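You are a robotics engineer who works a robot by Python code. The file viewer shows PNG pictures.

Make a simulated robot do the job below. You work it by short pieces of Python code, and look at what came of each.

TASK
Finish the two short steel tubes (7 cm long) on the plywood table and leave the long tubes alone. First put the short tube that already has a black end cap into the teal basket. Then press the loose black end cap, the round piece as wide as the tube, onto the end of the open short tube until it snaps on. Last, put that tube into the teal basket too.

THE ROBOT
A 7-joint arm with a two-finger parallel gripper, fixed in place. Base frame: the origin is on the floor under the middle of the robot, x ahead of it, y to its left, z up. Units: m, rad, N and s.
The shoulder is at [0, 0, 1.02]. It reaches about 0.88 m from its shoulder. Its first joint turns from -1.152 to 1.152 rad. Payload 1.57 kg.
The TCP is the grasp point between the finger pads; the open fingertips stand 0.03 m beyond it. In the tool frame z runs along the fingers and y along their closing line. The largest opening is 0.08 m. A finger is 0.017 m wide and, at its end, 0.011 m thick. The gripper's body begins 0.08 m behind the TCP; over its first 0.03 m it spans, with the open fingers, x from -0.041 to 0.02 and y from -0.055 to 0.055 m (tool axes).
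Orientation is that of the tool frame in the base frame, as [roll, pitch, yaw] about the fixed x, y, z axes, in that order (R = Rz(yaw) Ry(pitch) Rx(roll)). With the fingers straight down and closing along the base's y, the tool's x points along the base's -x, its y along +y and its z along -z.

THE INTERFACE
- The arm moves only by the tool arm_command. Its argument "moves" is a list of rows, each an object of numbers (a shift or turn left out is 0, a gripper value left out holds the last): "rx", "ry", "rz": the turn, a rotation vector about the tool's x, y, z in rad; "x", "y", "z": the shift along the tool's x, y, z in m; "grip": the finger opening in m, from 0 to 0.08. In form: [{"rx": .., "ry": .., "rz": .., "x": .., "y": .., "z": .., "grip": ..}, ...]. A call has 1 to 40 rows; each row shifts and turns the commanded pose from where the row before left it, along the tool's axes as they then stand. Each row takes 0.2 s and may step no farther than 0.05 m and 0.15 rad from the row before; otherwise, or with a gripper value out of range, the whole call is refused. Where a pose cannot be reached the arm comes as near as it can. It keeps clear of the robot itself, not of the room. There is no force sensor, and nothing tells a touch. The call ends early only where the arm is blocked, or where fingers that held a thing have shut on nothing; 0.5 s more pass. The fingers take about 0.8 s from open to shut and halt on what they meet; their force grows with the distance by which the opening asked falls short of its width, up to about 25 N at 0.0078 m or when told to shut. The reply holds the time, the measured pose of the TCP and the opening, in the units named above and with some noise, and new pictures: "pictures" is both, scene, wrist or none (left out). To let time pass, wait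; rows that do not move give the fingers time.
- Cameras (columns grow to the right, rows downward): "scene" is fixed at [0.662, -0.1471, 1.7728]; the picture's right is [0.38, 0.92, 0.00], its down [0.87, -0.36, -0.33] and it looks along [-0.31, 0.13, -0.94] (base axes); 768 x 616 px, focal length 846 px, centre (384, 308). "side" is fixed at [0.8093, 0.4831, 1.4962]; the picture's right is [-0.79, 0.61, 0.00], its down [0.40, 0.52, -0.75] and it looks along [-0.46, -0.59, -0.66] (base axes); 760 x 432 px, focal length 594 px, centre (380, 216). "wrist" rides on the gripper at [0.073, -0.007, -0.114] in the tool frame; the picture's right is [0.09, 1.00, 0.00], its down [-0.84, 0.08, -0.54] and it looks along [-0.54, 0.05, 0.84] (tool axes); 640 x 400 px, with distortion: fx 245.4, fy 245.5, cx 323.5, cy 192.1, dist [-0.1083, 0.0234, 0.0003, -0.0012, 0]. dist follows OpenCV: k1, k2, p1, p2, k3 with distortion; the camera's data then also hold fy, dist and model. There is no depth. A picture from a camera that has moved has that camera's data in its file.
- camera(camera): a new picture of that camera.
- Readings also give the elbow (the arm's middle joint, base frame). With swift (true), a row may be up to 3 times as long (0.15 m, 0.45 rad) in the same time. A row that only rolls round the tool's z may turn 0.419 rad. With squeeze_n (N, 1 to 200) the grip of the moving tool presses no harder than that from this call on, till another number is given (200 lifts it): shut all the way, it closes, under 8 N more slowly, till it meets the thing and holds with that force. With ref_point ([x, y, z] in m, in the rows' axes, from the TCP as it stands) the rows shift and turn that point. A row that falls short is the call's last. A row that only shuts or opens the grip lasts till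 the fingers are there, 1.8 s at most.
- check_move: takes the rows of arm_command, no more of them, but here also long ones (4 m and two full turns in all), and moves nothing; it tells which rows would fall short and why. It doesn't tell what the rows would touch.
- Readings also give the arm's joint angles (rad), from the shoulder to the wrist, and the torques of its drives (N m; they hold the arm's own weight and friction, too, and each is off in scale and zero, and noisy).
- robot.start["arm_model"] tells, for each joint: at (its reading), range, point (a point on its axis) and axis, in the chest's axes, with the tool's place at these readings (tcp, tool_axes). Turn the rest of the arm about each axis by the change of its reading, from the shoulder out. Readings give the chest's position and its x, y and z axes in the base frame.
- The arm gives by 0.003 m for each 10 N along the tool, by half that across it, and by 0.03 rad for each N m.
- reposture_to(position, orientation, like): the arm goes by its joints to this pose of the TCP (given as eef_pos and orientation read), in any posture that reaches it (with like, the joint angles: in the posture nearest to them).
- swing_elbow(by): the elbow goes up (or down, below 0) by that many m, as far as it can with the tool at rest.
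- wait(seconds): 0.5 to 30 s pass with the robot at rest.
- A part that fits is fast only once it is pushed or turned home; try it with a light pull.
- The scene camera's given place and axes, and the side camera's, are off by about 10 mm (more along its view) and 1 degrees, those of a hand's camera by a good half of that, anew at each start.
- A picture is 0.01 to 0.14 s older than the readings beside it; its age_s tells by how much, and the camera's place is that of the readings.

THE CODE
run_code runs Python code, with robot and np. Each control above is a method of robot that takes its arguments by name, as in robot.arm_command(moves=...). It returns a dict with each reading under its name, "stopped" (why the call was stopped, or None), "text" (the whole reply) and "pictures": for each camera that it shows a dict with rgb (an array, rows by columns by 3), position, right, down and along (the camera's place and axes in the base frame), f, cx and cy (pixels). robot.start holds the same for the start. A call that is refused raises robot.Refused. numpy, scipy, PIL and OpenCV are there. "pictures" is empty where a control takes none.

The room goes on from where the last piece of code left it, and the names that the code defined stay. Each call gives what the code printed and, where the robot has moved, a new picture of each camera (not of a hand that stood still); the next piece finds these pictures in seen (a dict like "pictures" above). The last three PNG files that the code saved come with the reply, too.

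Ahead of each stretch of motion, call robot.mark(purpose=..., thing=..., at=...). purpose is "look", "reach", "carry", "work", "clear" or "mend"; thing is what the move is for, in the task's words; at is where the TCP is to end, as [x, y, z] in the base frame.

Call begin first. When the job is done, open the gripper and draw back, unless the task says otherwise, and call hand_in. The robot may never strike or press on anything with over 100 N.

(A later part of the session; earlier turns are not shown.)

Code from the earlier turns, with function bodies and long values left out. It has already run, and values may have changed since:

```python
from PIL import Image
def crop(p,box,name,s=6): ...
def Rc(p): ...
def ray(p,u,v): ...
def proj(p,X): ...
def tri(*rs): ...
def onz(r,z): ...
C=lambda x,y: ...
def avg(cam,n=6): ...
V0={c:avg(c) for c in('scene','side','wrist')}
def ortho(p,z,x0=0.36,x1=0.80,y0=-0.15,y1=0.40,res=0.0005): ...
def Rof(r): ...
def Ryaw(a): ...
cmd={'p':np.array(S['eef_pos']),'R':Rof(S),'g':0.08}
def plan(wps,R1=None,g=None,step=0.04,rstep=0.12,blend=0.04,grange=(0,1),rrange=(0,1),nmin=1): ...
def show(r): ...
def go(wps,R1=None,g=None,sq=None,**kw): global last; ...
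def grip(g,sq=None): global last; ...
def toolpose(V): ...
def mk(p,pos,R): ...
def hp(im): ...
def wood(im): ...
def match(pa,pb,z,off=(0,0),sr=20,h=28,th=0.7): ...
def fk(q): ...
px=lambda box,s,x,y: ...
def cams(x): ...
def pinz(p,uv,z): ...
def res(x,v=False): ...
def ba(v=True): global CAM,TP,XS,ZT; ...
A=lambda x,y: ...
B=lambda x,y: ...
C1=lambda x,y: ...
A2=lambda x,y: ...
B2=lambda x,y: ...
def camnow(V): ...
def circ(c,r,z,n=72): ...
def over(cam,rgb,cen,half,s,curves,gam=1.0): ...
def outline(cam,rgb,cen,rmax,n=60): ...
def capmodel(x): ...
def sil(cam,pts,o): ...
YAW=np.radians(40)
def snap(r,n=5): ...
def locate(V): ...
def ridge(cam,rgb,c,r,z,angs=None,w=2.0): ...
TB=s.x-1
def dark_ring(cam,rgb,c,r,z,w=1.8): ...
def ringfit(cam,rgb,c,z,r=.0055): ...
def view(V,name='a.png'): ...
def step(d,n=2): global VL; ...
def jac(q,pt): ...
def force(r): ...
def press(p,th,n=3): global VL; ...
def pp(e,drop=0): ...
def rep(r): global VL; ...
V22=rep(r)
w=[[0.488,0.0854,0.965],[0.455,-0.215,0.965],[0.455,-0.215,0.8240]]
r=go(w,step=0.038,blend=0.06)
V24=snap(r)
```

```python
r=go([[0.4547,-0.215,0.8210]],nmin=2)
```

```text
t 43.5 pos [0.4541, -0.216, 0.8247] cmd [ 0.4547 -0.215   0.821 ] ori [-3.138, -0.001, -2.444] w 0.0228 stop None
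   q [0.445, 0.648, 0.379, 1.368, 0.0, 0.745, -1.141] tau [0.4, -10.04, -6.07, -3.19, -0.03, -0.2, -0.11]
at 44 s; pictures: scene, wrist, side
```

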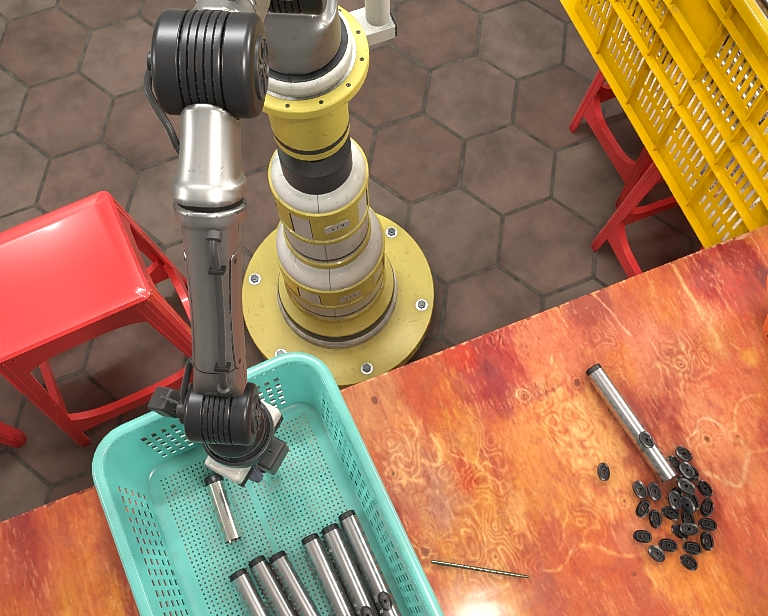

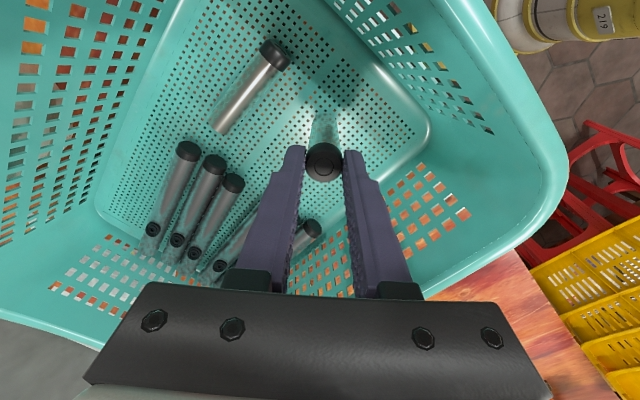

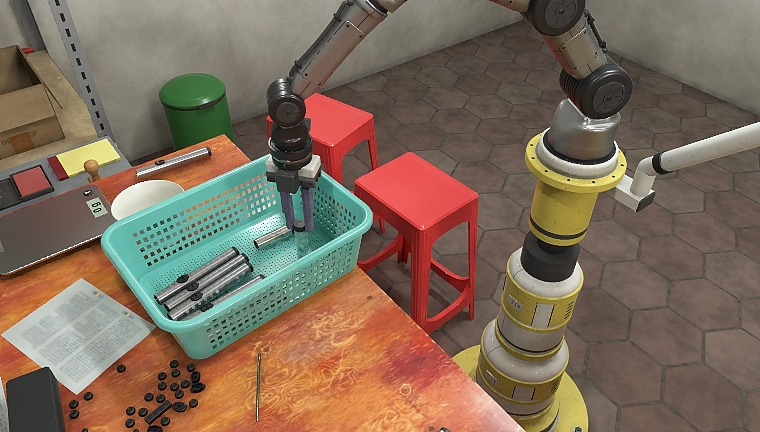

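```python
robot.mark(purpose='clear',thing='newly capped short tube',at=[0.43,-0.17,1.0])
r=robot.arm_command(moves=[{'z':-0.0022},{'grip':0.045}]);cmd['p']=cmd['p']+[0,0,0.0022];cmd['g']=0.045;show(r)
r=go([[0.4547,-0.215,0.92],[0.43,-0.17,1.0]],g=0.08,step=0.04,grange=(0.2,0.9))
V25=snap(r)
crop(V25['side'],(225,190,335,285),'b.png',9);crop(V25['wrist'],(180,20,380,180),'c.png',5)
d=np.abs(V25['scene']['rgb'].astype(int)-V0['scene']['rgb']).max(2);d2=np.abs(V25['side']['rgb'].astype(int)-V0['side']['rgb']).max(2)
Image.fromarray(np.vstack([np.clip(d[:,:760]*3,0,255),np.clip(d2*3,0,255)]).astype(np.uint8)).save('a.png')
```

```text
t 44.2 pos [0.4543, -0.2166, 0.824] cmd [ 0.4547 -0.215   0.8232] ori [-3.14, -0.001, -2.444] w 0.0447 stop None
   q [0.445, 0.649, 0.379, 1.368, 0.0, 0.745, -1.143] tau [0.24, -12.86, -6.71, -2.99, -0.11, -0.05, -0.06]
t 46.0 pos [0.4294, -0.1712, 1.0036] cmd [ 0.43 -0.17  1.  ] ori [-3.136, -0.001, -2.444] w 0.08 stop None
   q [0.379, 0.347, 0.25, 1.449, -0.002, 1.093, -1.077] tau [0.24, -9.48, -6.69, -4.35, -0.02, 0.15, -0.1]
at 46 s; pictures: scene, wrist, side, b.png, c.png, a.png
```

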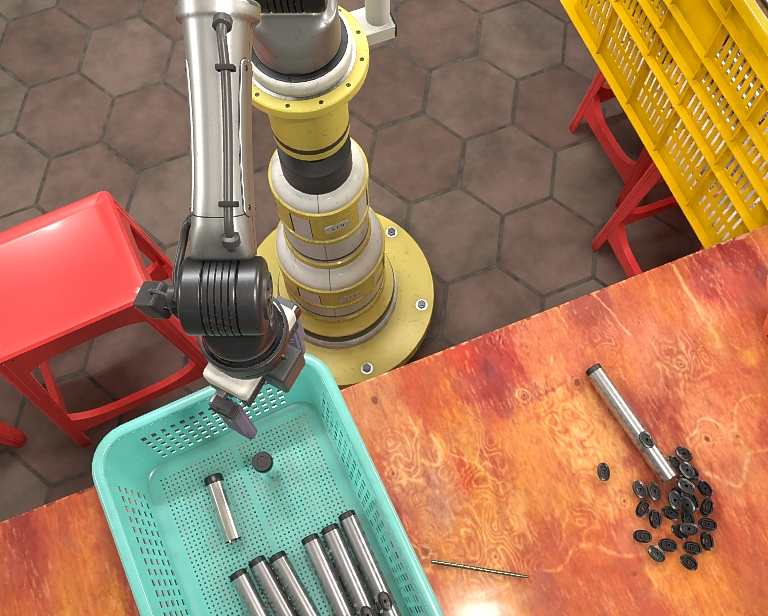

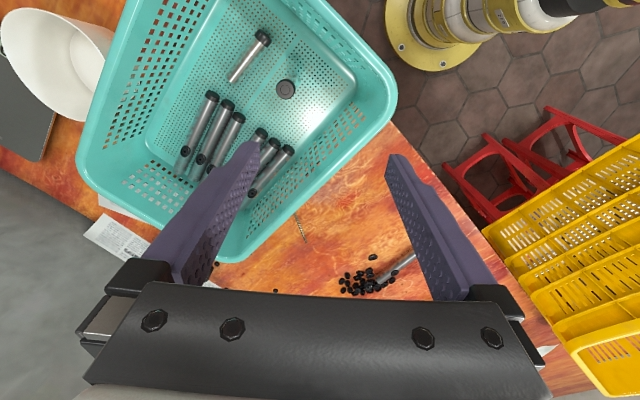

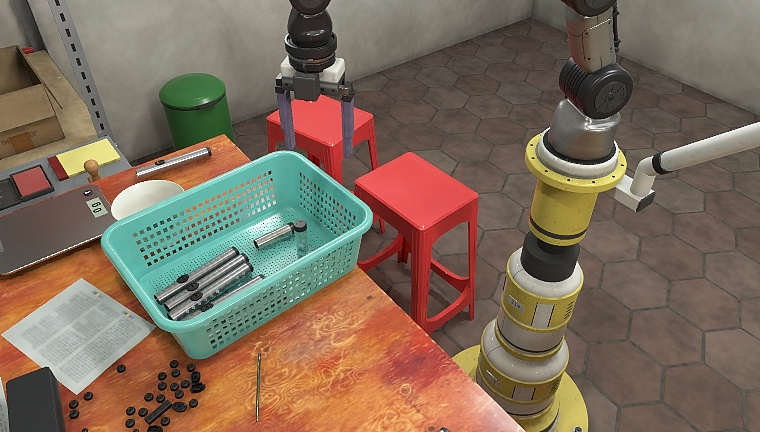

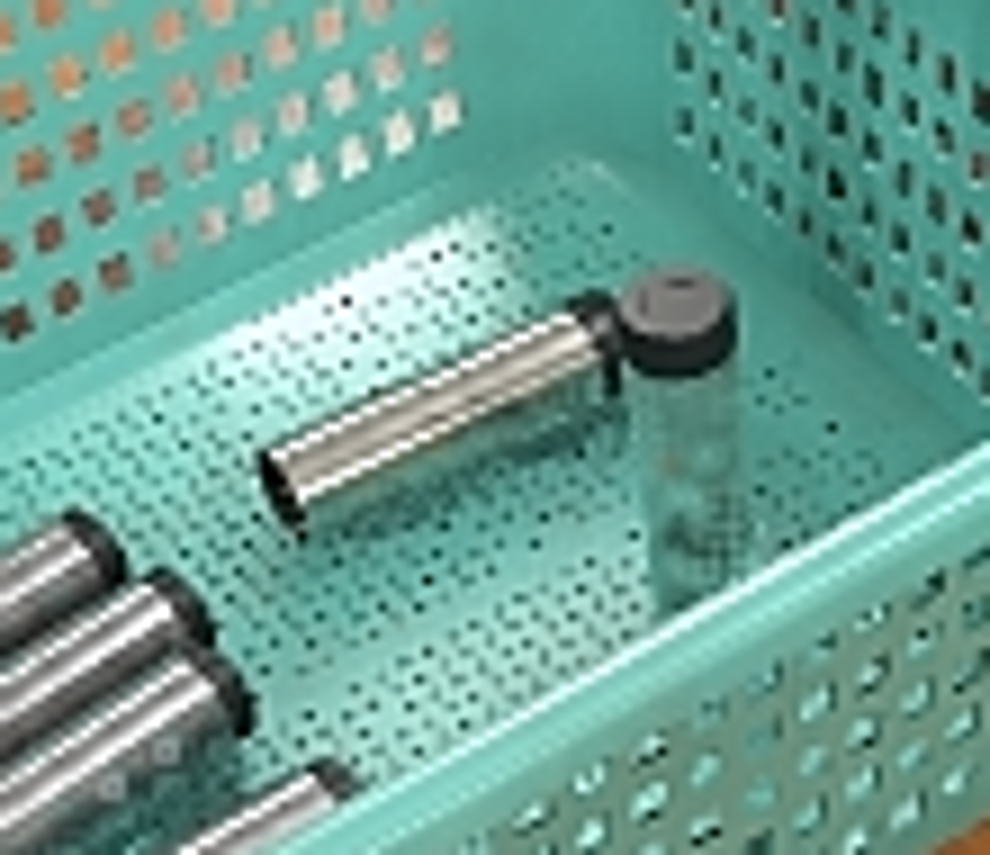

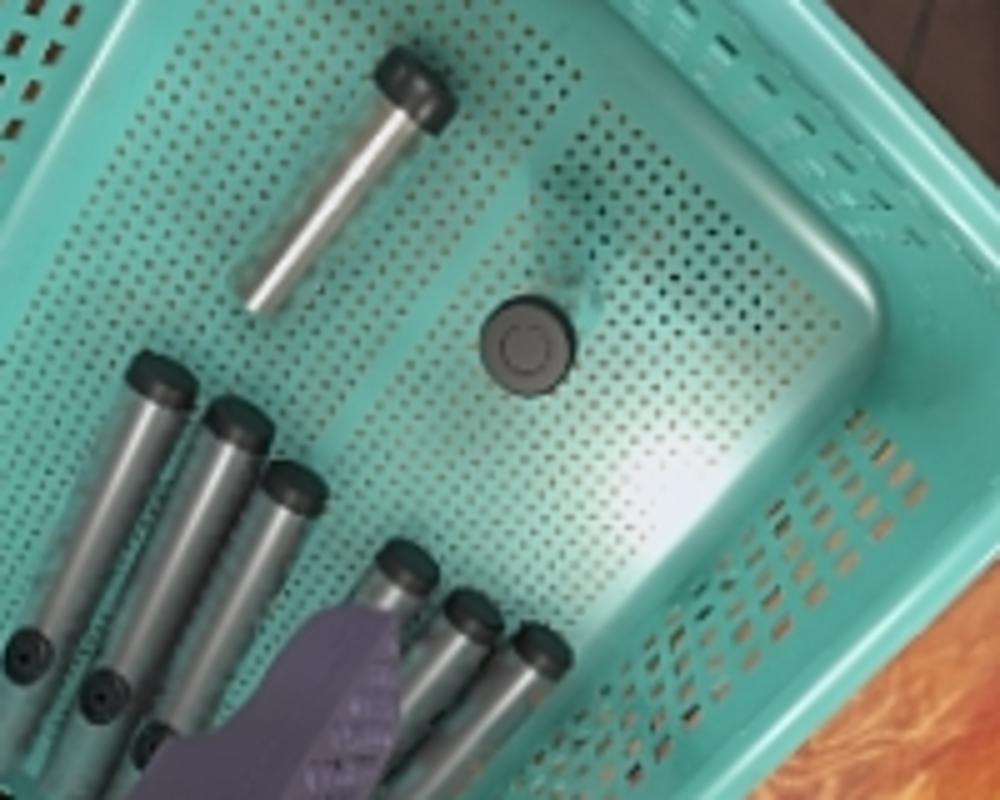

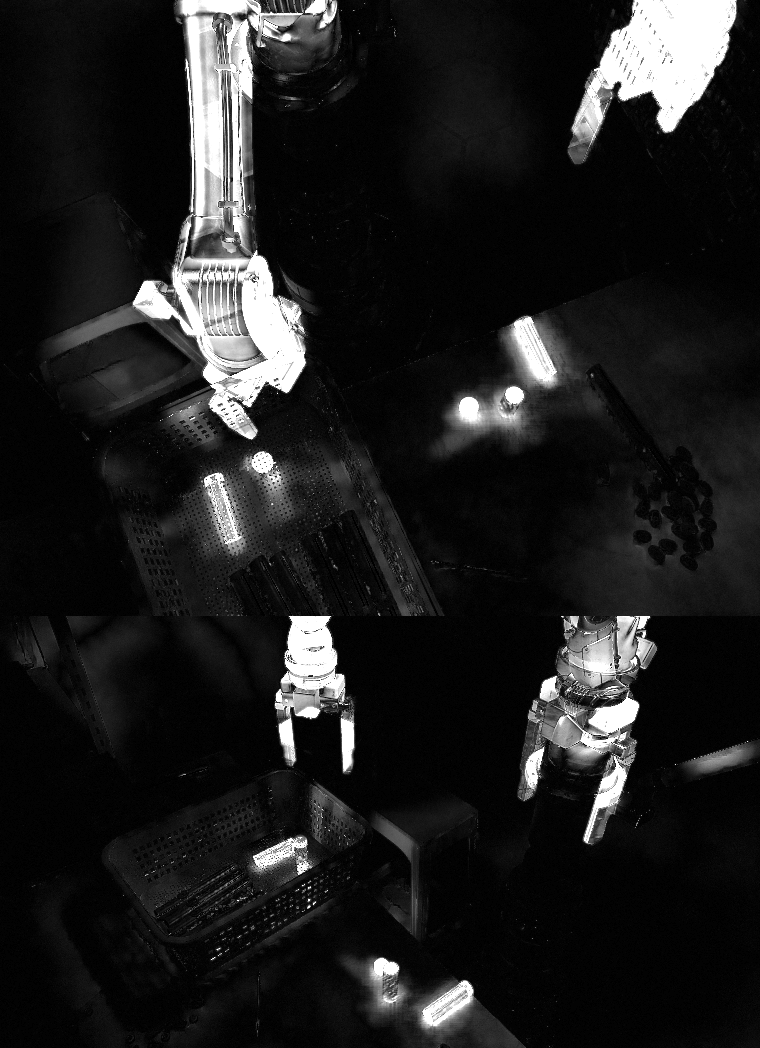

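Request:
hand_in()

```text
Handed in.
```

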